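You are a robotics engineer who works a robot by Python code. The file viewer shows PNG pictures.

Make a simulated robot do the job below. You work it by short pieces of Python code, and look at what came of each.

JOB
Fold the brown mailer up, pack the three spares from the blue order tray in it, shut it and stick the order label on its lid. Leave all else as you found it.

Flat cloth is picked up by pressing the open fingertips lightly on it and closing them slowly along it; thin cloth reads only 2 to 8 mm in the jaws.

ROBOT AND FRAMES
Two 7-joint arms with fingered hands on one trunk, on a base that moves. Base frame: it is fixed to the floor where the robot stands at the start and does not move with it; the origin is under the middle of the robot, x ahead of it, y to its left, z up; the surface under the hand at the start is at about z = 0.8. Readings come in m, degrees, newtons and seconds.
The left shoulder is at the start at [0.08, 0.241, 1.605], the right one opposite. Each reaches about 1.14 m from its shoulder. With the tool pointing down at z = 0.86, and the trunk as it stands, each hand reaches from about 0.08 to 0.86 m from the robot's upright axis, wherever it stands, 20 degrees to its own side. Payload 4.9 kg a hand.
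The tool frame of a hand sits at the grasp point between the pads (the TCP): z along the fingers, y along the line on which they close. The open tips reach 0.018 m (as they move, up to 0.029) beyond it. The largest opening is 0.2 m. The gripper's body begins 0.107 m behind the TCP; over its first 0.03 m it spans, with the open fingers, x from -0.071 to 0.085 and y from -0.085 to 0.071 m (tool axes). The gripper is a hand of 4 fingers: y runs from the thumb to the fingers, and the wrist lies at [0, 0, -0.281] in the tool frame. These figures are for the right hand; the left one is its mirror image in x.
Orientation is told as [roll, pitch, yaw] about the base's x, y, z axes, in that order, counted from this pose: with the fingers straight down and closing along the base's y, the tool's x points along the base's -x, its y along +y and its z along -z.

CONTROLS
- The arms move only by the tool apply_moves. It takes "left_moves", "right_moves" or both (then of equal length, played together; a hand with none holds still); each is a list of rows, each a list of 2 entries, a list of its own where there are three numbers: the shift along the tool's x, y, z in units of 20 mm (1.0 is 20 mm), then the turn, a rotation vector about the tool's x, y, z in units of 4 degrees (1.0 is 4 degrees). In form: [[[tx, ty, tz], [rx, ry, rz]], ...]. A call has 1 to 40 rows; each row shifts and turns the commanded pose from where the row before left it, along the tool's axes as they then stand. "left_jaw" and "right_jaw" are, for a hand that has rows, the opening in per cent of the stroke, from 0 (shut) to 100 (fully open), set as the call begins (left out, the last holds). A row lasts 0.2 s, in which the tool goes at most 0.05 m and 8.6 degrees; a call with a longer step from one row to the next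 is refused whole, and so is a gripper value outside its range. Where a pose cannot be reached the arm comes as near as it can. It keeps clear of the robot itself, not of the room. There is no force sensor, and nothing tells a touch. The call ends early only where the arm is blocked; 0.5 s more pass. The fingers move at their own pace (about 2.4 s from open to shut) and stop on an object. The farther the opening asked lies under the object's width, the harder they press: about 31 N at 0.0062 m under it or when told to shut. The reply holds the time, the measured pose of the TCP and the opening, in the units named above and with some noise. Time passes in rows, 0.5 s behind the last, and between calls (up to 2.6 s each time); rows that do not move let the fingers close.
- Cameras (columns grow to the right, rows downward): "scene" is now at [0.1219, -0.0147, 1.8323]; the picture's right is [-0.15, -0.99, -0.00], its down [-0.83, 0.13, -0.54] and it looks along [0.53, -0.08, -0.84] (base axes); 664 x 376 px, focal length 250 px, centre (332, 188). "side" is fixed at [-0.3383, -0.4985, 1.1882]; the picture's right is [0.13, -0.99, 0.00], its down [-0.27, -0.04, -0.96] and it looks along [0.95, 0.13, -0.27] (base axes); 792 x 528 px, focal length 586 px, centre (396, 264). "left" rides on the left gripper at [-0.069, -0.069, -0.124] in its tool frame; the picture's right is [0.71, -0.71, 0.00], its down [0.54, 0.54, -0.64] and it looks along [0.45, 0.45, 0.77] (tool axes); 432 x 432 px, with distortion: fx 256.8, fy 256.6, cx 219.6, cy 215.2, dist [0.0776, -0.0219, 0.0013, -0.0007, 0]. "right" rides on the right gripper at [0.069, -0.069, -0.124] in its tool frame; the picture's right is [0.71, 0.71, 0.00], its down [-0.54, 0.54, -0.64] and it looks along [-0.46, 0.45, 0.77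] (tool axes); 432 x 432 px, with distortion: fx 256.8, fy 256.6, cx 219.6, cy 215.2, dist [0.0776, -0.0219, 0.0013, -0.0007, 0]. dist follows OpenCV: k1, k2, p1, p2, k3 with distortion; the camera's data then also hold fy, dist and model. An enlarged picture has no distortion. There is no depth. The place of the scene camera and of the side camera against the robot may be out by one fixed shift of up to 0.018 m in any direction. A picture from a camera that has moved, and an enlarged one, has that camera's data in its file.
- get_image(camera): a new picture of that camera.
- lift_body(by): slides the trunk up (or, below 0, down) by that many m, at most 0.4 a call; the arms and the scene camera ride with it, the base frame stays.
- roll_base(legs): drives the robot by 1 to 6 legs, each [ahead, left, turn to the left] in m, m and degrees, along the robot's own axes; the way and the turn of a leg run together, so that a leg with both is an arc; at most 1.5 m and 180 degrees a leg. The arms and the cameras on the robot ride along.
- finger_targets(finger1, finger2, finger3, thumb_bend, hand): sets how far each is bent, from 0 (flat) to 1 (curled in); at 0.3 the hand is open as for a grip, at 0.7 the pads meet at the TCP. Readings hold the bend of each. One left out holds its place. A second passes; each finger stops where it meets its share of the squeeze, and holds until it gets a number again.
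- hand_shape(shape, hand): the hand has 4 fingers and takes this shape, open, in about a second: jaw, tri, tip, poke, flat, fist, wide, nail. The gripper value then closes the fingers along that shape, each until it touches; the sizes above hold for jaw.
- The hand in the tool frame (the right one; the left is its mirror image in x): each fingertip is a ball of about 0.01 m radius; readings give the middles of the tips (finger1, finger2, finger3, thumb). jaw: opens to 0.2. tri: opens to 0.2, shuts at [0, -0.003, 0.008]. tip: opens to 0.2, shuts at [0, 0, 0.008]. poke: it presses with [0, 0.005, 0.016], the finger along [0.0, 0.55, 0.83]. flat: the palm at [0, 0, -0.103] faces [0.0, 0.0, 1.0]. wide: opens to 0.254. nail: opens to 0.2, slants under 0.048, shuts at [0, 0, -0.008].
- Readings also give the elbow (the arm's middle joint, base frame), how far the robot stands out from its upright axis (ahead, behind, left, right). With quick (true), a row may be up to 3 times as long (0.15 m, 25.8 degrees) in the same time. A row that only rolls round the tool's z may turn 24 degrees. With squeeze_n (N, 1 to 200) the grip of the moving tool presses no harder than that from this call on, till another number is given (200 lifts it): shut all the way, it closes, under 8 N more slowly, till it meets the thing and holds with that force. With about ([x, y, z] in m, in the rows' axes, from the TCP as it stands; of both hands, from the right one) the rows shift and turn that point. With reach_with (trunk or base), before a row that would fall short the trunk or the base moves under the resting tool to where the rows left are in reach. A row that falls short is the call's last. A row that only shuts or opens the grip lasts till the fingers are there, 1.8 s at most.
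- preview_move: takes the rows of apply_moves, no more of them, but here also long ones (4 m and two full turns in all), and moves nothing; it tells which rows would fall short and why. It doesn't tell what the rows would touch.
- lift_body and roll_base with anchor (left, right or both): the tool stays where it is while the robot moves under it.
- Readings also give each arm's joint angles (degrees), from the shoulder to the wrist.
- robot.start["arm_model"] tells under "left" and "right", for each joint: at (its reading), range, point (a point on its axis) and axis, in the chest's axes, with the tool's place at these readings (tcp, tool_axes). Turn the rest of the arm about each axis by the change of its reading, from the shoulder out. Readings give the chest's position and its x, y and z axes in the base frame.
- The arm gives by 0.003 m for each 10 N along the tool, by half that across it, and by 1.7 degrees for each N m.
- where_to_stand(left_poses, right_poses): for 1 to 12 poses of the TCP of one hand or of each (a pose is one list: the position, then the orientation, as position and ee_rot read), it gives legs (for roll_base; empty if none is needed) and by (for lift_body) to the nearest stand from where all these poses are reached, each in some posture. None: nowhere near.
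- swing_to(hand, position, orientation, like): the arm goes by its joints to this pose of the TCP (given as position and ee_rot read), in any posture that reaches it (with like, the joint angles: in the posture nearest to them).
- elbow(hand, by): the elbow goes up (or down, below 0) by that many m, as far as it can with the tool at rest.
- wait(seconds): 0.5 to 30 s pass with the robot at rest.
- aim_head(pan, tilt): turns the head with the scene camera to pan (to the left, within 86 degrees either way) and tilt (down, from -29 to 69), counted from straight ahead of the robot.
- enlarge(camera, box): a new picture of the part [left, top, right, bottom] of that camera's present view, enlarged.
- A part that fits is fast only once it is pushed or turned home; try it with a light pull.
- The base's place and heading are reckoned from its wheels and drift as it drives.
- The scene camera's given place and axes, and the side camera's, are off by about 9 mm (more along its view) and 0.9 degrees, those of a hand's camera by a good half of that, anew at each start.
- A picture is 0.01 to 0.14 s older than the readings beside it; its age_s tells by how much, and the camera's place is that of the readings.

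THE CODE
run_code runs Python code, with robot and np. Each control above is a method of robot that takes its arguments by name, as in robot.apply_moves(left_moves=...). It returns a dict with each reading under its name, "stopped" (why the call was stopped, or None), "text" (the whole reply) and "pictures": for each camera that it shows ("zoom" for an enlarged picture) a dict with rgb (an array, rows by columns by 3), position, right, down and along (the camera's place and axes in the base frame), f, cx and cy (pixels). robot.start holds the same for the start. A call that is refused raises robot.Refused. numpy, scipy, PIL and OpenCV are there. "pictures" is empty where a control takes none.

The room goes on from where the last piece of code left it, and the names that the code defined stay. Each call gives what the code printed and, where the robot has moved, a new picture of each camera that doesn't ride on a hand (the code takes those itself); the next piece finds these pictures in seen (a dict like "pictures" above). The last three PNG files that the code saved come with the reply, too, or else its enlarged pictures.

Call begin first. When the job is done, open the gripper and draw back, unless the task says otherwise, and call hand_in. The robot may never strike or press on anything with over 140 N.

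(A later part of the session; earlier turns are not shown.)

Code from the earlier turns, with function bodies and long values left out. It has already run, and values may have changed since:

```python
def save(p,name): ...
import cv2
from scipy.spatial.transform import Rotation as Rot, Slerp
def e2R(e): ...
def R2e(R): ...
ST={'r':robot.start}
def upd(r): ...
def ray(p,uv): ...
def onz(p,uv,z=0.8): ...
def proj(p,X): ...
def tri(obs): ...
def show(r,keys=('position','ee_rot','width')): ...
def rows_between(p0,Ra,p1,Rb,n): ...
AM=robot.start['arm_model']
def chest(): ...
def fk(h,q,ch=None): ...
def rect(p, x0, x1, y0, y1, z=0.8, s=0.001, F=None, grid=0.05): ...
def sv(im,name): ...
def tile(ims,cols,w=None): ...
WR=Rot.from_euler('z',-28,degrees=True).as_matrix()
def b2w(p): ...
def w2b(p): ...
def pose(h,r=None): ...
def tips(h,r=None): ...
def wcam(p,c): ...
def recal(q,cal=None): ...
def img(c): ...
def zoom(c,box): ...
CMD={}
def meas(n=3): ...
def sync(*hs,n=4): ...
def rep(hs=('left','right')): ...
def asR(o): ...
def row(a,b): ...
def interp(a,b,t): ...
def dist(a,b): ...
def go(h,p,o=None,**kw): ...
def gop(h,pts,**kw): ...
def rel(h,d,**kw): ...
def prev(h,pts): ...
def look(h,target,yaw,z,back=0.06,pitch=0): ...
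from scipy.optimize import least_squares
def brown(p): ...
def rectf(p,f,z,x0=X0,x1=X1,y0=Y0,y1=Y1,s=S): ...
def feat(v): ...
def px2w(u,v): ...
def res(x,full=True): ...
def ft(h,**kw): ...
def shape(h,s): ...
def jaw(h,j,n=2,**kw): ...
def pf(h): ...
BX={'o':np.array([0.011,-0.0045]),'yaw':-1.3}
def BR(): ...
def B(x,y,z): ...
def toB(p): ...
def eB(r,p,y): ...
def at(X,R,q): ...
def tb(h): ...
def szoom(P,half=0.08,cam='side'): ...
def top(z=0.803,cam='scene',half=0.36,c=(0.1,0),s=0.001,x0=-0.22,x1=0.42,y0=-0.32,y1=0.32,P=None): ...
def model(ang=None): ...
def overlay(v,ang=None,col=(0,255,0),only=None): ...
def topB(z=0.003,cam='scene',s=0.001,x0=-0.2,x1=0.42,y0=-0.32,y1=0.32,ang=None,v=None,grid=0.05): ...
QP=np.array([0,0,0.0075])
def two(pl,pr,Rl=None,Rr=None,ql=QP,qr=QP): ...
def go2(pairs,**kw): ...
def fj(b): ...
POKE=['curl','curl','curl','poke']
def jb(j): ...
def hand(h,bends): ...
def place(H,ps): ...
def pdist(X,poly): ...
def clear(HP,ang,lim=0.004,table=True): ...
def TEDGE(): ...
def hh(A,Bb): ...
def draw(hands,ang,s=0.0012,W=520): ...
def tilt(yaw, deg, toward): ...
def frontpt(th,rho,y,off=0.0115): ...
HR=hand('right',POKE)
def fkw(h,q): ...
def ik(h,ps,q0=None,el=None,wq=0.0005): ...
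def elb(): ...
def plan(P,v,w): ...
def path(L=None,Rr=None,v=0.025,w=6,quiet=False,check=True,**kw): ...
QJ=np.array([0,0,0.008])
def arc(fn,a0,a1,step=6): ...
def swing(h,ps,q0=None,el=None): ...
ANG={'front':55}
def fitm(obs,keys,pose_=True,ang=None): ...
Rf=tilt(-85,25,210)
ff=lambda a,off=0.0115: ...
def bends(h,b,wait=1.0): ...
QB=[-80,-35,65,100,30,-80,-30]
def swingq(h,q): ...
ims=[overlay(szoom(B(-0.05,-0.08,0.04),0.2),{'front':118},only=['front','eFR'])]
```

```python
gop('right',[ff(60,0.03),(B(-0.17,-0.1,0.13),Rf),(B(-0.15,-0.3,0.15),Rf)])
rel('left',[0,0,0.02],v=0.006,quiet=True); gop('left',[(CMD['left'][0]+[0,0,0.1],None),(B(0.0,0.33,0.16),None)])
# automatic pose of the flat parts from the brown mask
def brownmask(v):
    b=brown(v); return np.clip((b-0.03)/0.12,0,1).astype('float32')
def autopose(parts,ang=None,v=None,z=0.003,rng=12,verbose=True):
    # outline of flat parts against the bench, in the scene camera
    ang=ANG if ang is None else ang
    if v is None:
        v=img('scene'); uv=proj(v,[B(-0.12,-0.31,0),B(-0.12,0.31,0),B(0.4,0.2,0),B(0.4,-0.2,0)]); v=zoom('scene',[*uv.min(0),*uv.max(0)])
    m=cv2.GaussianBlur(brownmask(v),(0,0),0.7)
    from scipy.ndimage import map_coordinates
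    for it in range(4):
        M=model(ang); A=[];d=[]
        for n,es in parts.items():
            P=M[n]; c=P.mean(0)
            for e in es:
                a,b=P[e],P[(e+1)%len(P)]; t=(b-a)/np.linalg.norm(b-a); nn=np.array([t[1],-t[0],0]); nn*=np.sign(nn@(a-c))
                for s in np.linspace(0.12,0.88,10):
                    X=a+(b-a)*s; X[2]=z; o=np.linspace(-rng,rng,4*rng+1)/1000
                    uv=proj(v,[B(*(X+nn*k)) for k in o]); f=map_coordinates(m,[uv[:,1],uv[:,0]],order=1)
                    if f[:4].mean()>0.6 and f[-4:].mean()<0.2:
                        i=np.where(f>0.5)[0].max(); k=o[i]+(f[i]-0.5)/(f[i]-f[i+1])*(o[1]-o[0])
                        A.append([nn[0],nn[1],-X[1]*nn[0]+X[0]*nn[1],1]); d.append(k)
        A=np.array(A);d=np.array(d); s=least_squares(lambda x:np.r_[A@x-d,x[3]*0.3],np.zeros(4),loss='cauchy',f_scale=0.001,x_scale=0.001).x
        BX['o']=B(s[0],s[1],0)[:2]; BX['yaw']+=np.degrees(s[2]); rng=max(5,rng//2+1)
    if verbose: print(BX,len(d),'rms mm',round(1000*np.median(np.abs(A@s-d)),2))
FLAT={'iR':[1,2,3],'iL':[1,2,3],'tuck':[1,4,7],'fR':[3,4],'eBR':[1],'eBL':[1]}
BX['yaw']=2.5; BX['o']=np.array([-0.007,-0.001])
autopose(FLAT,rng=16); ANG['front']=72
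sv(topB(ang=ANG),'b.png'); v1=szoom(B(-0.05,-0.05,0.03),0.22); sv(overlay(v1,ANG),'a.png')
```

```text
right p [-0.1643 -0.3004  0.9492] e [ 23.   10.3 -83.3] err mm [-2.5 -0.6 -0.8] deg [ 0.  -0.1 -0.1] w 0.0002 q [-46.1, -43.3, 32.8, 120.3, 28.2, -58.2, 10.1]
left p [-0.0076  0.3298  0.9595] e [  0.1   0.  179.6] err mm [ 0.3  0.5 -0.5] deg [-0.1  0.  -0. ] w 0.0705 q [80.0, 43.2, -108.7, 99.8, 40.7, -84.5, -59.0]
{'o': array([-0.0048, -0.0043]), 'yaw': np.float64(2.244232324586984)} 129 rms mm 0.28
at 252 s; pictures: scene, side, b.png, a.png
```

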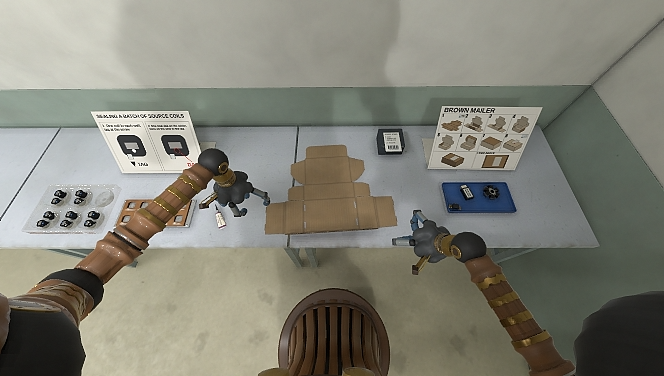

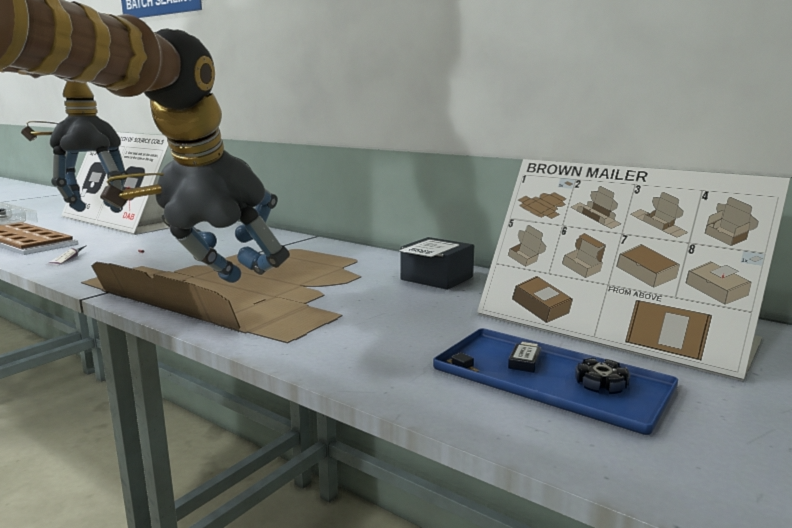

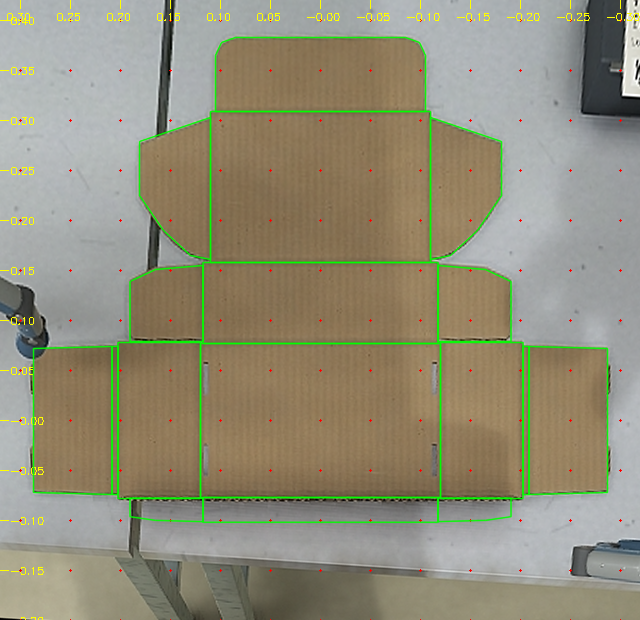

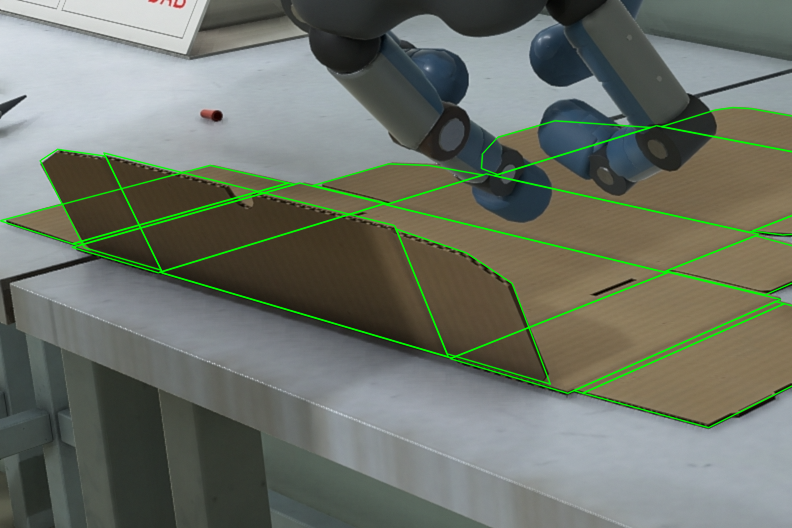

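```python
bl=[0.45]*4; HL=hand('left',bl); Rl=eB(0,0,-135); pl=at(B(0.064,0.045,0.005),Rl,QJ); Rf=tilt(-85,25,210)
ff=lambda a,off=0.0115: at(frontpt(a,0.071,-0.06,off),Rf,QP)
for th in (70,125,138): print(th,clear(place(HR,ff(th)),{'front':th}),clear(place(HL,(pl[0]+[0,0,0.008],Rl)),{'front':th},lim=0.004),hh(place(HL,(pl[0]+[0,0,0.008],Rl)),place(HR,ff(th))))
bends('left',bl)
gop('left',[(pl[0]+[0,0,0.13],Rl),(pl[0]+[0,0,0.016],Rl)]); go('left',*pl,v=0.003); tb('left')
gop('right',[(ff(65,0.03)[0]+[-0.01,0,0.06],Rf),ff(65,0.02)]); elb()
gop('right',[ff(70)]+arc(ff,70,135),v=0.008)
ims=[overlay(szoom(B(-0.05,-0.08,0.04),0.2),{'front':135},only=['front','eFR','sR'])]
gop('right',arc(ff,135,70),v=0.008)
ims.append(overlay(szoom(B(-0.05,-0.08,0.04),0.2),{'front':87},only=['front','eFR','sR']))
sv(tile(ims,2),'a.png')
```

```text
70 {'th_2/front': 2, 'th_tip/front': 0} {'f1_tip/floor': 0, 'th_tip/floor': 0, 'f2_tip/back': 0, 'f3_tip/back': 0, 'f1_tip/table': 3, 'f2_tip/table': 3, 'f3_tip/table': 3, 'th_tip/table': 3} (70, 'f1_1', 'f2_2')
125 {'th_tip/front': 0} {'f1_tip/floor': 0, 'th_tip/floor': 0, 'f2_tip/back': 0, 'f3_tip/back': 0, 'f1_tip/table': 3, 'f2_tip/table': 3, 'f3_tip/table': 3, 'th_tip/table': 3} (17, 'cam', 'f1_1')
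138 {'th_tip/front': 0} {'f1_tip/floor': 0, 'th_tip/floor': 0, 'f2_tip/back': 0, 'f3_tip/back': 0, 'f1_tip/table': 3, 'f2_tip/table': 3, 'f3_tip/table': 3, 'th_tip/table': 3} (11, 'cam', 'f1_1')
fingers [0.45, 0.45, 0.45, 0.45] [[-0.0715, -0.0002, 0.0076], [0.0007, 0.0722, 0.0077], [0.0724, -0.0003, 0.0076], [0.0001, -0.0717, 0.0084]] 0.0867
left p [0.057  0.0415 0.8293] e [  -0.1    0.2 -132.7] err mm [-0.4 -1.7  0.3] deg [ 0.2 -0.1  0.1] w 0.0867 q [24.1, 28.6, -75.5, 64.5, 28.6, -74.3, -0.5]
left p [0.0576 0.0419 0.8227] e [   0.5    0.  -132.8] err mm [ 0.2 -1.2  9.7] deg [-0.3 -0.4 -0. ] w 0.087 q [23.1, 28.8, -74.8, 62.3, 29.2, -72.3, -1.4]
left tips B mm [[12.5, -7.2, 14.8], [114.8, -8.2, 15.0], [114.4, 94.4, 15.3], [13.6, 94.5, 13.7]] [0.45, 0.45, 0.46, 0.45]
right p [-0.1288 -0.0705  0.8625] e [ 23.   10.4 -80.8] err mm [ 1.4  0.3 -1.7] deg [ 0.1 -0.1 -0.2] w 0.0002 q [-45.8, -23.3, 12.0, 104.4, 4.3, -56.4, 26.1]
left elbow W [-0.244  0.279  1.257]
right elbow W [-0.571 -0.353  1.219]
right p [-0.0399 -0.0675  0.8691] e [ 22.7  10.5 -80.9] err mm [ 0.2 -0.2  2.5] deg [ 0.2  0.2 -0.2] w 0.0002 q [-44.4, -12.9, 18.7, 97.2, 7.8, -60.2, 16.5]
right p [-0.1175 -0.0703  0.8695] e [ 23.   10.4 -80.7] err mm [-0.4  0.  -1.6] deg [ 0.1 -0.1 -0.1] w 0.0002 q [-45.7, -22.2, 12.9, 104.7, 4.8, -57.9, 25.1]
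at 270 s; pictures: scene, side, a.png
```

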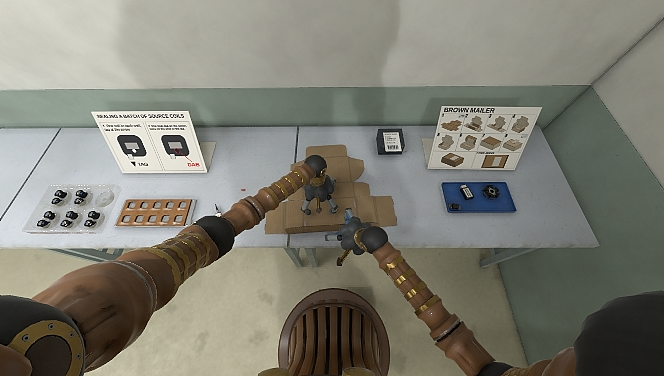

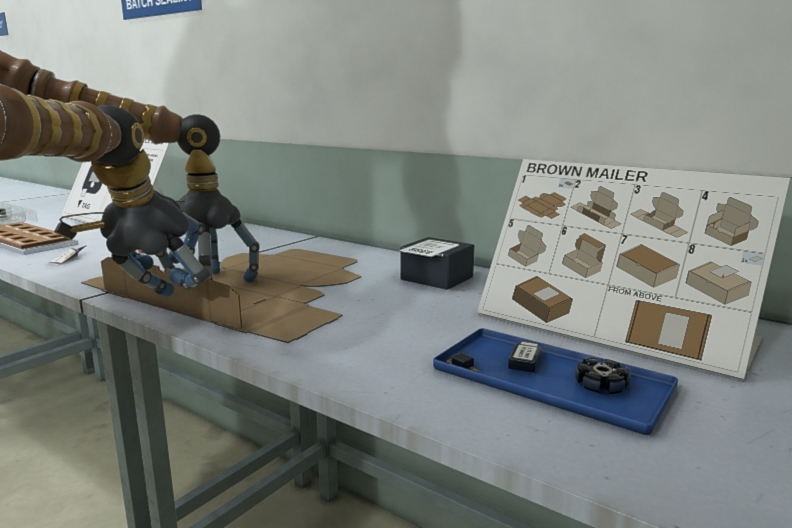

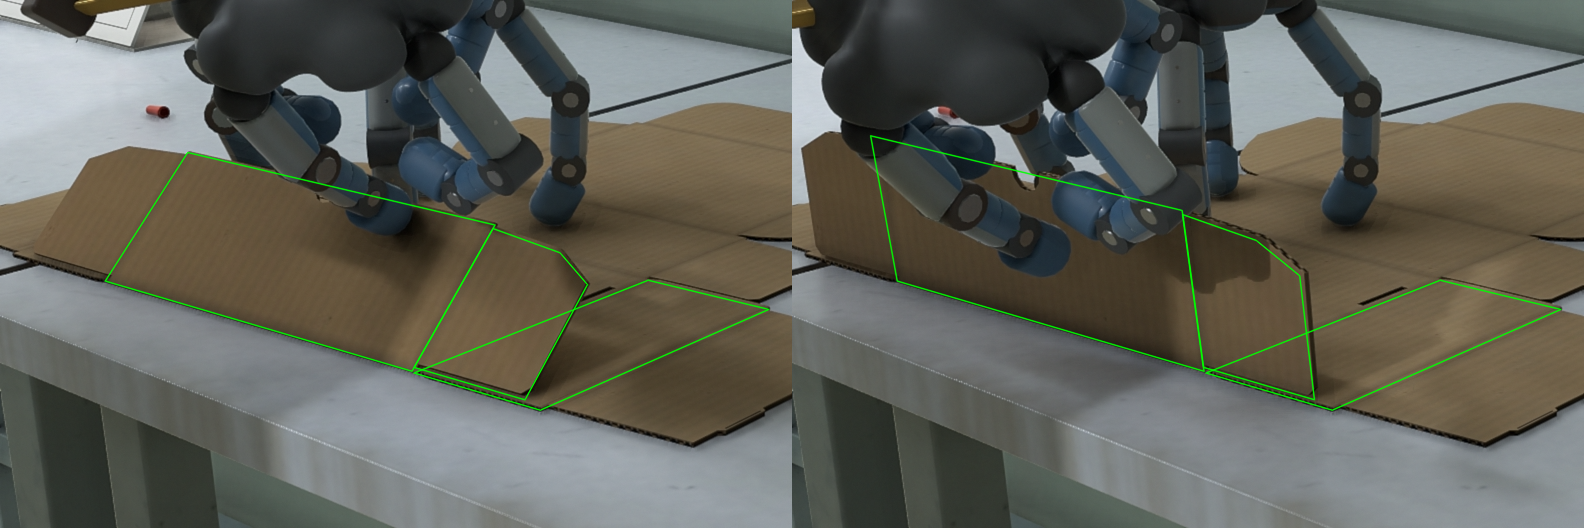

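```python
ANG['front']=89
gop('right',[ff(65,0.03),(B(-0.17,-0.1,0.14),Rf),(B(-0.05,-0.3,0.15),eB(0,0,-20))])
rel('left',[0,0,0.02],v=0.004,quiet=True); gop('left',[(CMD['left'][0]+[0,0,0.12],None),(B(0.0,0.33,0.16),eB(0,0,-180))])
shape('left','poke'); autopose(FLAT)
RL=eB(0,0,-180); RR=eB(0,0,0)
go2([two(B(0.092,0.245,z),B(0.092,-0.245,z),RL,RR) for z in (0.12,0.02)])
go2([two(B(0.092,0.245,0.009),B(0.092,-0.245,0.009))],v=0.004)
BX['o']=np.array([-0.1105,0.0]); BX['yaw']=-1.64
go2([two(B(0.0785,0.245,0.009),B(0.0785,-0.245,0.009))],v=0.005); tb('left'); tb('right')
go2([two(B(0.088,0.245,0.015),B(0.088,-0.245,0.015)),two(B(0.09,0.26,0.1),B(0.09,-0.26,0.1)),two(B(0.09,0.38,0.15),B(0.09,-0.38,0.15))]); elb()
autopose(FLAT,rng=16)
sv(topB(ang=ANG,x0=-0.15),'a.png')
```

```text
right p [-0.0428 -0.3069  0.9507] e [ -0.1   0.3 -17.5] err mm [ 0.2 -0.9  0.7] deg [-0.   0.3  0.3] w 0.0002 q [-86.7, -20.9, 74.5, 102.9, 20.3, -96.8, -57.8]
left p [-0.019   0.3256  0.9597] e [   0.3   -0.1 -177.5] err mm [-1.3  0.2 -0.3] deg [-0.3  0.1  0.3] w 0.087 q [82.7, 41.2, -109.4, 101.7, 38.6, -86.2, -56.9]
{'o': array([-0.0044, -0.0042]), 'yaw': np.float64(2.3009038249760354)} 123 rms mm 0.22
left p [0.0777 0.2437 0.8273] e [   0.3   -0.1 -177.5] err mm [-0.  -0.6 -0.2] deg [-0.3  0.1  0.2] w 0.0002 q [50.2, 35.8, -93.0, 67.4, 38.4, -69.8, -58.1]
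right p [ 0.0982 -0.2448  0.8276] e [-0.2  0.2  2.4] err mm [0.9 0.4 0.1] deg [-0.2  0.2  0.1] w 0.0002 q [-37.1, 25.5, 60.8, 61.4, -23.0, -75.6, -108.6]
left p [0.0778 0.2434 0.8172] e [   0.2   -0.1 -177.4] err mm [ 0.1 -0.9  0.7] deg [-0.2  0.1  0.3] w 0.0002 q [49.2, 35.6, -92.5, 65.4, 38.5, -68.6, -58.6]
right p [ 0.0976 -0.2461  0.8171] e [-0.3  0.2  2.4] err mm [ 0.3 -0.8  0.6] deg [-0.3  0.2  0.1] w 0.0002 q [-35.5, 26.0, 60.2, 58.8, -23.6, -73.7, -108.5]
left p [-0.0244  0.2412  0.8199] e [   0.2    0.3 -177.5] err mm [ 0.6 -1.5  3.4] deg [-0.2 -0.3  0.2] w 0.0002 q [72.6, 31.5, -111.2, 82.8, 30.6, -72.4, -54.5]
right p [-0.038  -0.2495  0.8194] e [-0.2 -0.1  2.4] err mm [ 1.1 -2.4  2.9] deg [-0.2 -0.1  0.1] w 0.0002 q [-65.6, -2.7, 61.9, 83.5, 2.0, -82.0, -90.0]
left tips B mm [[45.7, 240.8, 59.4], [81.7, 207.8, 58.9], [112.9, 246.4, 58.9], [78.8, 242.9, 11.5]] [0.75, 0.75, 0.75, 0.81]
right tips B mm [[45.5, -249.9, 59.0], [76.8, -212.7, 57.2], [115.0, -244.4, 58.1], [79.7, -247.2, 11.3]] [0.75, 0.75, 0.75, 0.8]
left p [-0.0101  0.3779  0.959 ] e [   0.2    0.  -177.5] err mm [-0.4  0.6  1.5] deg [-0.2 -0.   0.2] w 0.0002 q [83.8, 44.3, -108.0, 98.5, 42.0, -83.6, -61.4]
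right p [-0.0321 -0.382   0.9564] e [-0.2  0.2  2.5] err mm [-0.7  0.4 -1.1] deg [-0.2  0.2  0.2] w 0.0002 q [-54.9, 3.7, 74.2, 100.3, -3.7, -101.3, -113.5]
left elbow W [-0.392  0.532  1.314]
right elbow W [-0.42  -0.235  1.2  ]
{'o': array([-0.1102, -0.0005]), 'yaw': np.float64(-1.7508905777420276)} 107 rms mm 0.2
at 296 s; pictures: scene, side, a.png
```

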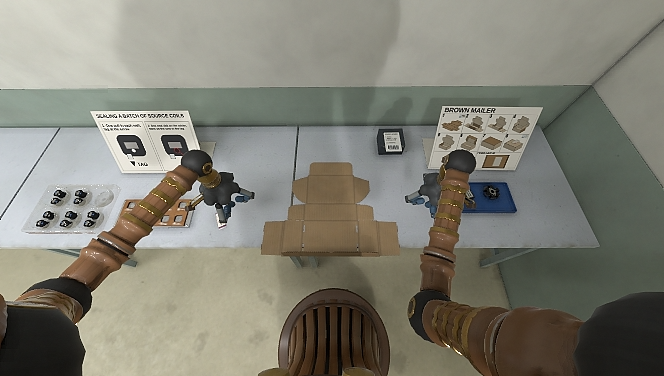

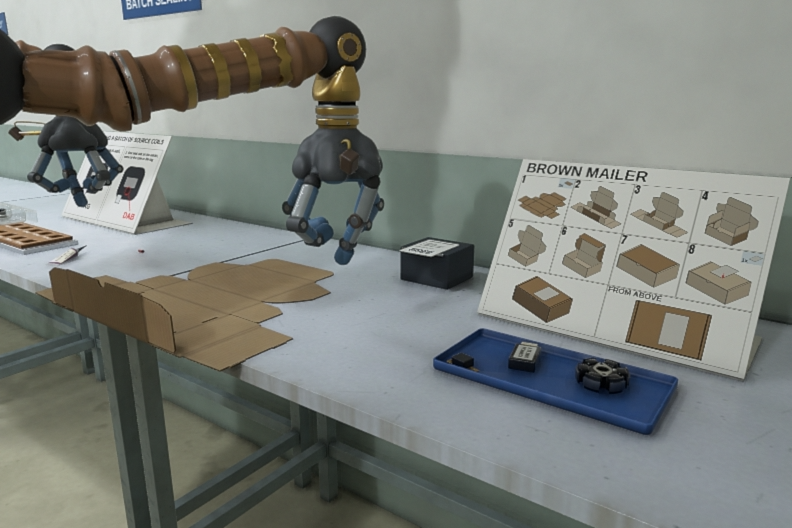

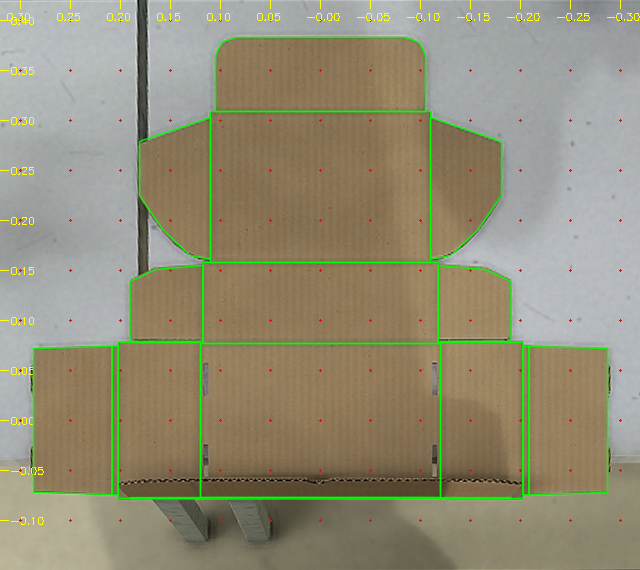

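```python
def backpt(th,rho,y,off=0.013):
    t=np.radians(th); return B(0.077+rho*np.cos(t)+off*np.sin(t),y,0.003+rho*np.sin(t)-off*np.cos(t))
def Rside(tl,spin,toward=270): 
    return tilt(toward-270,tl,toward)@Rot.from_euler('z',spin,degrees=True).as_matrix()
HP=hand('right',POKE)
for th,tl,sp,tw in [(10,55,0,270),(20,60,0,270),(30,65,0,270),(45,70,0,270),(60,70,0,270),(60,70,20,270),(60,70,-20,270),(75,70,0,270),(75,70,0,285),(90,70,0,290),(110,70,0,290),(135,60,0,270),(135,60,0,290)]:
    pr=at(backpt(th,0.178,-0.166),Rside(tl,sp,tw),QP); q,e,E=ik('right',pr,el=np.array([-0.35,-0.55,1.25]))
    print(th,tl,sp,tw,clear(place(HP,pr),{'front':89,'back':th}),q.round(0),np.round(e,3),E.round(2))
```

```text
10 55 0 270 {'th_2/fR': -4, 'th_tip/fR': 0} [   7.   40.   55.   11.    6.  -74. -135.] [0.028 4.618] [-0.18 -0.32  1.32]
20 60 0 270 {'th_2/fR': -2, 'th_tip/fR': 0} [   9.   41.   52.   11.   11.  -80. -135.] [0.022 3.858] [-0.18 -0.33  1.32]
30 65 0 270 {'th_2/fR': -1, 'th_tip/fR': 0} [  11.   40.   48.   11.   17.  -85. -136.] [0.017 2.913] [-0.18 -0.34  1.32]
45 70 0 270 {'th_2/fR': 0, 'th_tip/fR': 0} [  11.   41.   63.   11.    5.  -92. -138.] [0.002 0.411] [-0.18 -0.35  1.32]
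60 70 0 270 {'th_2/fR': 0, 'th_tip/fR': 1} [   9.   22.   19.   46.   54. -102. -120.] [0. 0.] [-0.28 -0.29  1.25]
60 70 20 270 {'th_2/fR': -2, 'th_tip/fR': 1} [   8.   22.   20.   46.   54. -102. -100.] [0. 0.] [-0.28 -0.29  1.25]
60 70 -20 270 {'th_2/fR': 1, 'th_tip/fR': 1} [   9.   22.   18.   46.   55. -102. -140.] [0. 0.] [-0.28 -0.29  1.25]
75 70 0 270 {'th_2/fR': 0, 'th_tip/fR': 1} [   3.   14.   26.   62.   57. -107. -114.] [0. 0.] [-0.34 -0.27  1.22]
75 70 0 285 {'th_2/fR': 2, 'th_tip/fR': 1} [  11.   24.   13.   45.   51. -113. -124.] [0. 0.] [-0.26 -0.3   1.25]
90 70 0 290 {'th_2/fR': 3, 'th_tip/fR': 1} [  29.   19.  -18.   55.   65. -113. -119.] [0. 0.] [-0.31 -0.33  1.24]
110 70 0 290 {'th_2/fR': 3, 'th_tip/fR': 2} [-105.  -27.   90.   68.   95.  -95. -113.] [0.005 0.842] [-0.39 -0.43  1.25]
135 60 0 270 {'th_2/fR': 1, 'th_tip/fR': 3} [ -77.  -40.   50.   90.  101.  -61. -103.] [0. 0.] [-0.51 -0.51  1.29]
135 60 0 290 {'th_2/fR': 3, 'th_tip/fR': 3} [ -91.  -34.   65.   81.   94.  -82. -110.] [0. 0.] [-0.44 -0.48  1.27]
at 296 s; pictures: none, as the robot has not moved
```

```python
go2([((B(0.09,0.36,0.11),None),(B(0.15,-0.33,0.10),Rside(30,0)))]); elb()
r=upd(robot.lift_body(by=-0.14,anchor='both')); print(r['stopped']); rep(); elb()
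for th,tl,sp,tw in [(10,55,0,270),(30,65,0,270),(60,70,0,270),(75,70,0,270),(90,70,0,270),(110,70,0,270),(135,60,0,270)]:
    pr=at(backpt(th,0.178,-0.166),Rside(tl,sp,tw),QP); q,e,E=ik('right',pr,el=np.array([-0.35,-0.55,1.25]))
    print(th,tl,sp,tw,q.round(0),np.round(e,3),E.round(2))
```

```text
left p [-0.0094  0.359   0.9092] e [   0.2    0.  -177.5] err mm [-0.1  2.4 -0.8] deg [-0.2 -0.   0.2] w 0.0002 q [81.8, 41.3, -109.7, 92.7, 39.2, -79.1, -61.4]
right p [ 0.0292 -0.337   0.8991] e [30.2  0.  -1.7] err mm [-0.4 -2.1 -0.9] deg [ 0.2 -0.   0.1] w 0.0002 q [-23.1, 25.3, 73.0, 72.0, -2.4, -101.7, -132.9]
left elbow W [-0.388  0.507  1.3  ]
right elbow W [-0.274 -0.205  1.248]
None
left p [-0.0088  0.359   0.9096] e [   0.2    0.  -177.5] err mm [ 0.5  2.4 -0.4] deg [-0.2 -0.   0.2] w 0.0002 q [82.8, 46.8, -103.2, 109.3, 45.3, -93.7, -56.4]
right p [ 0.0294 -0.3371  0.8992] e [30.1  0.  -1.7] err mm [-0.2 -2.3 -0.8] deg [ 0.1 -0.   0.1] w 0.0002 q [-31.8, 42.7, 92.4, 91.8, -26.5, -115.5, -146.9]
left elbow W [-0.382  0.548  1.195]
right elbow W [-0.198 -0.127  1.176]
10 55 0 270 [   5.   28.   18.   48.   43.  -96. -113.] [0. 0.] [-0.24 -0.28  1.13]
30 65 0 270 [ -17.   51.  101.   55.  -20. -113. -141.] [0.    0.001] [-0.14 -0.19  1.22]
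60 70 0 270 [ -14.   73.  133.   76.  -62. -113. -167.] [0.    0.001] [-0.06 -0.18  1.35]
75 70 0 270 [ -15.   76.  136.   84.  -67. -113. -170.] [0.011 2.601] [-0.06 -0.17  1.37]
90 70 0 270 [ -17.   77.  137.   89.  -69. -113. -170.] [0.029 6.927] [-0.06 -0.15  1.38]
110 70 0 270 [ -20.   76.  137.   94.  -69. -113. -170.] [ 0.049 12.135] [-0.06 -0.13  1.37]
135 60 0 270 [ -40.   68.  134.  109.  -51. -113. -170.] [ 0.052 13.134] [-0.14 -0.01  1.31]
at 306 s; pictures: scene, side
```

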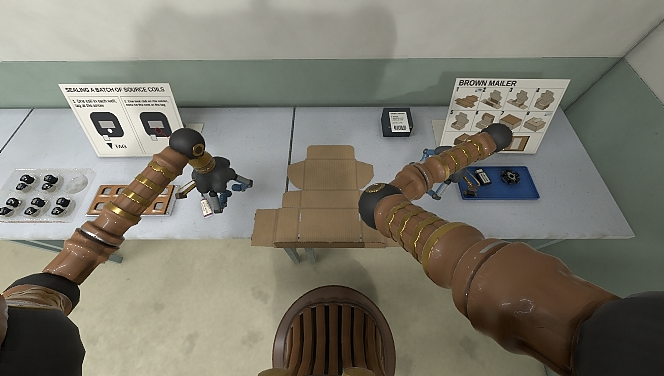

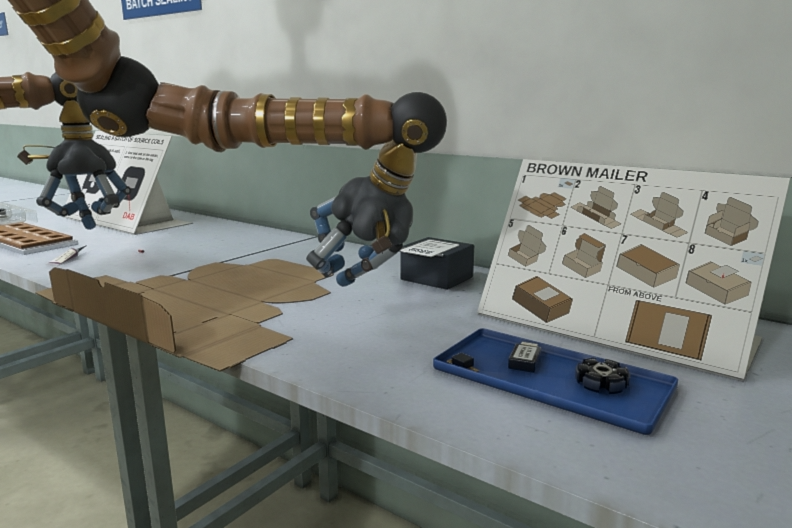

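```python
def ikall(h,ps,el=None,n=0):
    sy=-1 if h=='right' else 1
    c=b2w(ST['r']['chest position']); el=np.array([-0.35,0.55*sy,c[2]-0.3]) if el is None else el
    out=[]
    for q0 in ([60,40,-90,80,50,-80,-60],[60,40,-90,80,50,-80,60],[-80,-35,65,90,40,-80,-60],[-80,-35,65,90,40,-80,60],[60,40,-90,80,-120,70,90],[60,40,-90,80,120,-70,-100],[10,10,0,90,0,-90,0]):
        q,e,E=ik(h,ps,q0=q0,el=el)
        if e[0]<0.002 and e[1]<0.5 and not any(np.abs(q-o[0]).max()<10 for o in out): out.append((q,E))
    return out
for th,tl,sp,tw in [(0,30,0,270),(10,55,0,270),(30,65,0,270),(60,70,0,270),(75,70,0,270),(90,70,0,270),(135,60,0,270)]:
    pr=at(backpt(th,0.178,-0.166),Rside(tl,sp,tw),QP)
    print(th,tl,[(q.round(0).tolist(),E.round(2).tolist()) for q,E in ikall('right',pr)])
print([(q.round(0).tolist(),E.round(2).tolist()) for q,E in ikall('right',(B(0.15,-0.3,0.16),Rside(35,0)))])
```

```text
0 30 [([45.0, 44.0, -87.0, 64.0, 77.0, -63.0, -77.0], [-0.23, -0.44, 1.19]), ([45.0, 44.0, -88.0, 64.0, -102.0, 63.0, 103.0], [-0.23, -0.44, 1.19]), ([43.0, 35.0, -70.0, 64.0, 64.0, -72.0, -81.0], [-0.26, -0.4, 1.15])]
10 55 [([44.0, 41.0, -78.0, 48.0, 105.0, -70.0, -105.0], [-0.24, -0.43, 1.18]), ([44.0, 42.0, -81.0, 48.0, -73.0, 69.0, 75.0], [-0.23, -0.43, 1.18]), ([45.0, 46.0, -89.0, 48.0, 116.0, -65.0, -107.0], [-0.22, -0.44, 1.2]), ([36.0, 32.0, -47.0, 48.0, 80.0, -81.0, -105.0], [-0.25, -0.38, 1.14])]
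30 65 [([51.0, 41.0, -81.0, 55.0, 112.0, -74.0, -105.0], [-0.26, -0.45, 1.17]), ([51.0, 42.0, -83.0, 55.0, -65.0, 73.0, 74.0], [-0.26, -0.46, 1.18]), ([52.0, 46.0, -91.0, 55.0, 123.0, -69.0, -108.0], [-0.25, -0.47, 1.2]), ([43.0, 30.0, -50.0, 55.0, 89.0, -86.0, -103.0], [-0.28, -0.39, 1.14])]
60 70 [([69.0, 41.0, -93.0, 76.0, 116.0, -72.0, -98.0], [-0.34, -0.5, 1.17]), ([69.0, 43.0, -95.0, 76.0, -62.0, 70.0, 82.0], [-0.33, -0.51, 1.18]), ([67.0, 29.0, -75.0, 76.0, 99.0, -84.0, -94.0], [-0.35, -0.44, 1.12])]
75 70 [([78.0, 43.0, -101.0, 86.0, 115.0, -69.0, -94.0], [-0.38, -0.53, 1.18]), ([-102.0, -43.0, 79.0, 86.0, 115.0, -70.0, -94.0], [-0.38, -0.53, 1.17]), ([77.0, 44.0, -103.0, 86.0, -63.0, 68.0, 85.0], [-0.38, -0.54, 1.18]), ([79.0, 33.0, -91.0, 86.0, 103.0, -80.0, -90.0], [-0.4, -0.48, 1.13])]
90 70 [([86.0, 45.0, -109.0, 94.0, 116.0, -67.0, -93.0], [-0.42, -0.55, 1.18]), ([-94.0, -44.0, 72.0, 94.0, 115.0, -67.0, -93.0], [-0.42, -0.54, 1.18]), ([85.0, 47.0, -110.0, 94.0, -62.0, 65.0, 86.0], [-0.42, -0.56, 1.19]), ([35.0, 4.0, -13.0, 94.0, 73.0, -113.0, -90.0], [-0.42, -0.28, 1.06])]
135 60 [([97.0, 57.0, -131.0, 111.0, 108.0, -50.0, -90.0], [-0.5, -0.6, 1.24]), ([-82.0, -55.0, 50.0, 111.0, 106.0, -53.0, -89.0], [-0.5, -0.6, 1.23]), ([95.0, 58.0, -131.0, 111.0, -70.0, 49.0, 89.0], [-0.49, -0.61, 1.25])]
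[([79.0, 46.0, -92.0, 96.0, 80.0, -82.0, -74.0], [-0.38, -0.55, 1.2]), ([-101.0, -46.0, 88.0, 96.0, 80.0, -82.0, -74.0], [-0.38, -0.55, 1.2]), ([79.0, 47.0, -93.0, 96.0, -100.0, 82.0, 107.0], [-0.38, -0.56, 1.2])]
at 306 s; pictures: none, as the robot has not moved
```

```python
def jpath(h,q1,q0=None):
    q0=np.array(ST['r'][h+'_joint angles'] if q0 is None else q0,float)
    print(np.array([toB(fkw(h,q0+(np.array(q1)-q0)*t)[0]) for t in np.linspace(0,1,7)]).round(2).tolist())
go('right',B(0.12,-0.26,0.16),Rside(10,0)); elb()
tgt=(B(0.12,-0.26,0.17),Rside(20,0)); sol=ikall('right',tgt); print([(q.round(0).tolist(),E.round(2).tolist()) for q,E in sol]); jpath('right',sol[0][0])
```

```text
right p [ 0.001  -0.2645  0.9581] e [10.  -0.3 -1.8] err mm [-0.8 -0.5 -1.9] deg [-0.  -0.3 -0. ] w 0.0002 q [-58.9, 44.4, 96.7, 112.6, -38.1, -109.0, -139.2]
left elbow W [-0.386  0.549  1.192]
right elbow W [-0.276 -0.005  1.182]
[([77.0, 48.0, -97.0, 110.0, 64.0, -87.0, -55.0], [-0.37, -0.55, 1.2]), ([-103.0, -48.0, 83.0, 110.0, 64.0, -87.0, -55.0], [-0.37, -0.55, 1.2]), ([77.0, 48.0, -97.0, 110.0, -115.0, 87.0, 125.0], [-0.37, -0.55, 1.2])]
[[0.12, -0.26, 0.16], [0.32, -0.32, 0.37], [0.4, -0.34, 0.57], [0.42, -0.3, 0.65], [0.41, -0.25, 0.57], [0.32, -0.25, 0.37], [0.12, -0.26, 0.17]]
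at 307 s; pictures: scene, side
```

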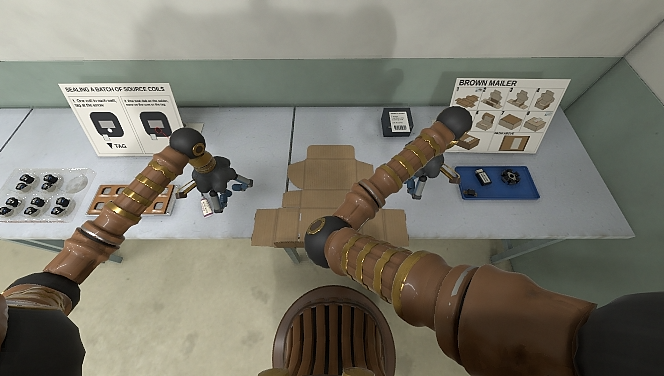

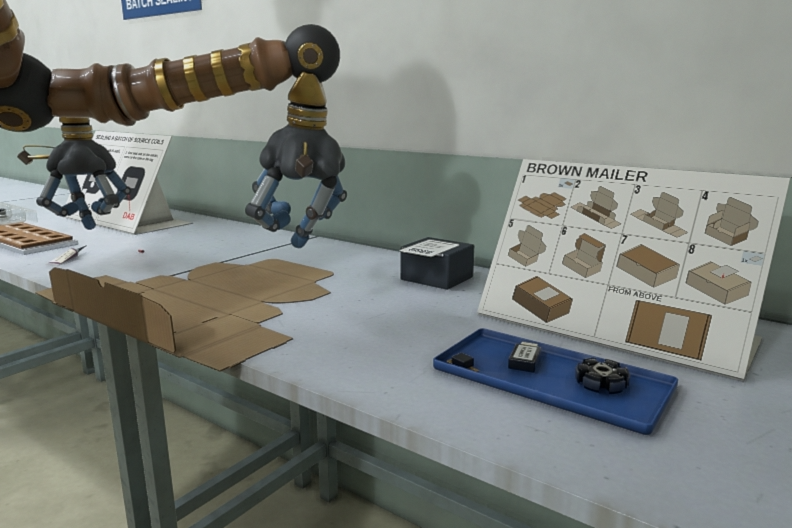

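```python
def swingto(h,ps,q):
    r=upd(robot.swing_to(hand=h,position=[float(a) for a in w2b(ps[0])],orientation=[float(a) for a in R2e(WR@ps[1])],like=[float(a) for a in q]))
    CMD[h]=(np.array(ps[0]),ps[1])
    if r['stopped']: print(r['text']); sync(h,n=1); raise RuntimeError('swing stopped')
    print(h,r[h+'_joint angles'],b2w(r[h+'_elbow']).round(2))
ps=(B(0.2,-0.24,0.17),tilt(0,25,190)); go('right',*ps)
q=np.array(ST['r']['right_joint angles']); steps=[]
for q1 in (-25,0,25,50):
    rg=np.array(AM['right']['range'],float)
    def f(x):
        p,R,pts=fkw('right',x); return np.r_[(p-ps[0])*100,Rot.from_matrix(R@ps[1].T).as_rotvec()*30,(x[0]-q1)*0.05,(x-q)*0.0005]
    q2=least_squares(f,np.clip(q,rg[:,0]+3,rg[:,1]-3),bounds=(rg[:,0]+2,rg[:,1]-2)).x; print(q2.round(0),fkw('right',q2)[2][3].round(2)); jpath('right',q2,q); q=q2; steps.append(q2)
```

```text
right p [ 0.0815 -0.2475  0.9697] e [  4.5 -24.2  -2.7] err mm [-0.9 -1.  -0.3] deg [-0.1  0.4  0. ] w 0.0002 q [-70.0, 44.7, 103.2, 117.2, -23.2, -87.0, -136.4]
[ -54.   78.  121.  116.  -37.  -67. -170.] [-0.19  0.08  1.39]
[[0.2, -0.24, 0.17], [0.2, -0.25, 0.17], [0.2, -0.25, 0.17], [0.2, -0.25, 0.17], [0.2, -0.25, 0.17], [0.2, -0.25, 0.17], [0.2, -0.24, 0.17]]
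[ -54.   78.  121.  116.  -37.  -67. -170.] [-0.19  0.08  1.39]
[[0.2, -0.24, 0.17], [0.2, -0.24, 0.17], [0.2, -0.24, 0.17], [0.2, -0.24, 0.17], [0.2, -0.24, 0.17], [0.2, -0.24, 0.17], [0.2, -0.24, 0.17]]
[ -53.   78.  121.  116.  -38.  -67. -170.] [-0.18  0.08  1.39]
[[0.2, -0.24, 0.17], [0.2, -0.24, 0.17], [0.2, -0.24, 0.17], [0.2, -0.24, 0.17], [0.2, -0.24, 0.17], [0.2, -0.24, 0.17], [0.2, -0.24, 0.17]]
[ -53.   78.  121.  116.  -38.  -67. -170.] [-0.18  0.08  1.4 ]
[[0.2, -0.24, 0.17], [0.2, -0.24, 0.17], [0.2, -0.24, 0.17], [0.2, -0.24, 0.17], [0.2, -0.24, 0.17], [0.2, -0.24, 0.17], [0.2, -0.24, 0.17]]
at 309 s; pictures: scene, side
```

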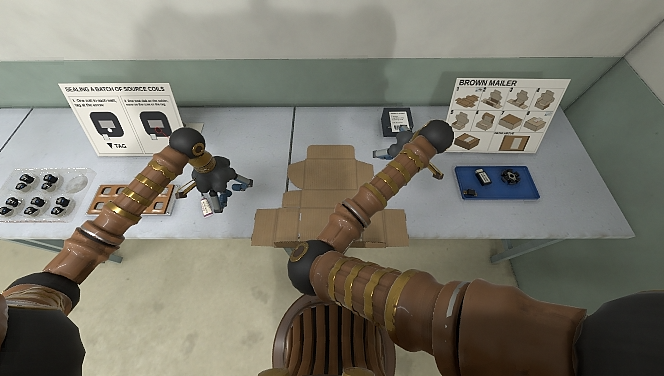

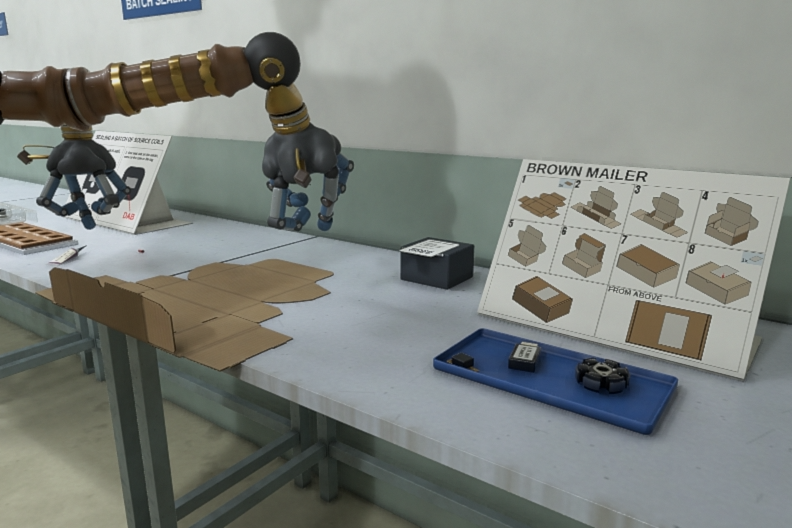

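```python
def selfm(h,ps,j,vals,q=None,run=False):
    q=np.array(ST['r'][h+'_joint angles'] if q is None else q,float); rg=np.array(AM[h]['range'],float); out=[]
    for val in vals:
        for vv in np.linspace(q[j],val,5)[1:]:
            def f(x):
                p,R,pts=fkw(h,x); return np.r_[(p-ps[0])*100,Rot.from_matrix(R@ps[1].T).as_rotvec()*30,(x[j]-vv)*0.05,(x-q)*0.0005]
            q=least_squares(f,np.clip(q,rg[:,0]+3,rg[:,1]-3),bounds=(rg[:,0]+2,rg[:,1]-2)).x
        p,R,pts=fkw(h,q); print(q.round(0),pts[3].round(2),np.round(dist((p,R),ps),3)); out.append(q)
    return out
ps=(B(0.3,-0.2,0.15),tilt(0,15,190)); go('right',*ps)
steps=selfm('right',ps,2,(50,0,-45,-85))
q=None
for s_ in steps: jpath('right',s_,q); q=s_
```

```text
right p [ 0.1842 -0.2119  0.9497] e [  2.4 -14.7  -1.7] err mm [ 0.7 -2.4 -0.3] deg [-0.3  0.1  0.3] w 0.0002 q [-54.4, 50.2, 87.8, 93.7, -39.3, -83.6, -126.9]
[ -39.   27.   50.   92.  -15.  -96. -103.] [-0.28 -0.13  1.12] [0. 0.]
[ -3.  20.   0.  92.   2. -98. -86.] [-0.29 -0.23  1.1 ] [0. 0.]
[ 30.  26. -45.  92.  17. -95. -71.] [-0.27 -0.33  1.12] [0. 0.]
[ 47.  48. -85.  92.  40. -82. -48.] [-0.22 -0.46  1.21] [0. 0.]
[[0.3, -0.2, 0.15], [0.31, -0.21, 0.17], [0.32, -0.22, 0.18], [0.33, -0.22, 0.18], [0.32, -0.22, 0.18], [0.32, -0.21, 0.17], [0.3, -0.2, 0.15]]
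[[0.3, -0.2, 0.15], [0.31, -0.2, 0.16], [0.32, -0.21, 0.17], [0.32, -0.21, 0.17], [0.32, -0.21, 0.17], [0.31, -0.2, 0.16], [0.3, -0.2, 0.15]]
[[0.3, -0.2, 0.15], [0.31, -0.2, 0.16], [0.31, -0.19, 0.17], [0.32, -0.19, 0.17], [0.31, -0.19, 0.17], [0.31, -0.2, 0.16], [0.3, -0.2, 0.15]]
[[0.3, -0.2, 0.15], [0.31, -0.19, 0.17], [0.32, -0.18, 0.18], [0.33, -0.17, 0.18], [0.32, -0.17, 0.18], [0.31, -0.18, 0.17], [0.3, -0.2, 0.15]]
at 310 s; pictures: scene, side
```

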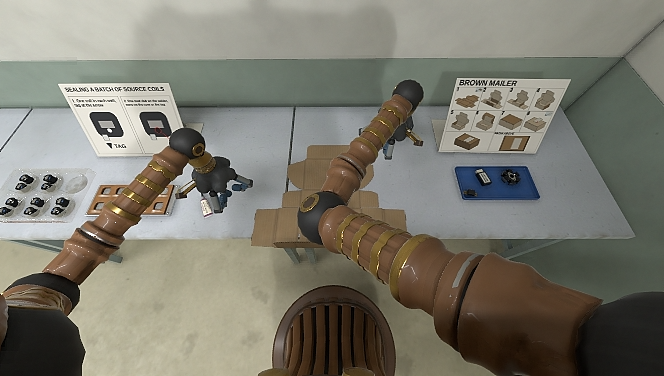

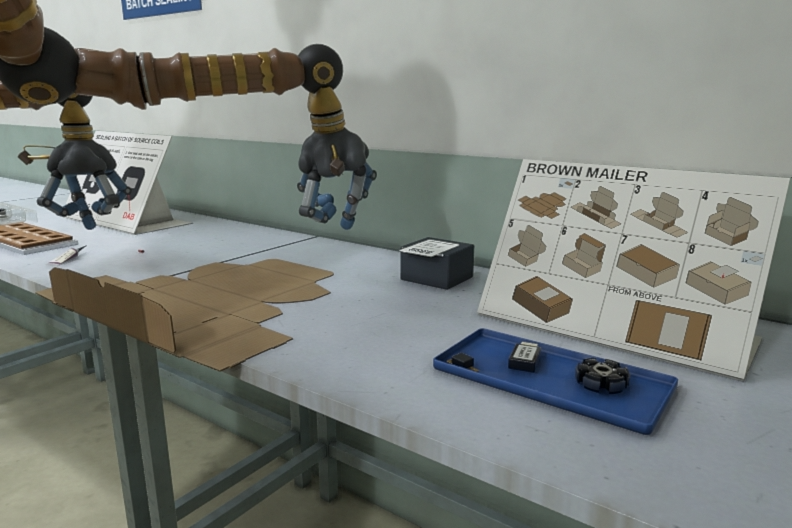

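```python
for s_ in steps: swingto('right',ps,s_)
R55=Rside(55,0)
gop('right',[at(B(0.252,-0.21,0.08),R55,QP),at(B(0.252,-0.205,0.02),R55,QP)]); elb()
HPL=hand('left',POKE); Rl=tilt(-180,15,0)
pl=at(B(-0.064,0.255,0.013),Rl,QP); print(clear(place(HPL,pl),ANG,lim=0.015))
gop('left',[(pl[0]+[0,0,0.08],Rl),(pl[0]+[0,0,0.006],Rl)]); elb()
ims=[]
for dz in (0,-0.003):
    go('left',pl[0]+[0,0,dz],v=0.002); ims.append(szoom(B(0.12,-0.1,0.03),0.25))
sv(tile(ims,2),'a.png')
```

```text
right [-39.8, 26.1, 49.3, 93.8, -14.9, -96.0, -102.0] [-0.29 -0.13  1.12]
right [-4.7, 19.6, 1.6, 93.7, 1.1, -98.1, -86.0] [-0.29 -0.24  1.1 ]
right [28.7, 24.6, -43.0, 93.8, 15.5, -96.2, -71.5] [-0.28 -0.33  1.11]
right [47.6, 46.6, -84.1, 93.9, 38.7, -83.8, -48.2] [-0.23 -0.46  1.2 ]
right p [ 0.1354 -0.2192  0.8238] e [55.1  0.  -1.9] err mm [ 0.2  0.  -0.5] deg [ 0.1 -0.  -0.1] w 0.0002 q [44.7, 37.0, -64.0, 48.0, 92.1, -77.6, -105.9]
left elbow W [-0.384  0.55   1.192]
right elbow W [-0.254 -0.425  1.161]
{'f2_1/eFL': 11, 'f2_2/eFL': 11, 'th_2/iL': 5, 'th_tip/iL': 0}
left p [-0.1614  0.2559  0.8271] e [  0.  -15.1 178.4] err mm [ 3.  -0.5  0.9] deg [0.  0.1 0.2] w 0.0002 q [81.8, 46.8, -123.4, 111.6, 48.6, -93.4, -44.0]
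left elbow W [-0.385  0.536  1.182]
right elbow W [-0.254 -0.425  1.161]
left p [-0.1626  0.2565  0.8227] e [  0.  -14.9 178.5] err mm [1.9 0.2 2.5] deg [-0.  -0.1  0.3] w 0.0002 q [81.9, 46.8, -123.7, 111.1, 48.3, -92.7, -44.3]
left p [-0.1632  0.2567  0.8202] e [  0.  -14.9 178.5] err mm [1.2 0.4 3. ] deg [-0.  -0.1  0.3] w 0.0002 q [81.9, 46.7, -124.0, 110.9, 48.1, -92.4, -44.3]
at 328 s; pictures: scene, side, a.png
```

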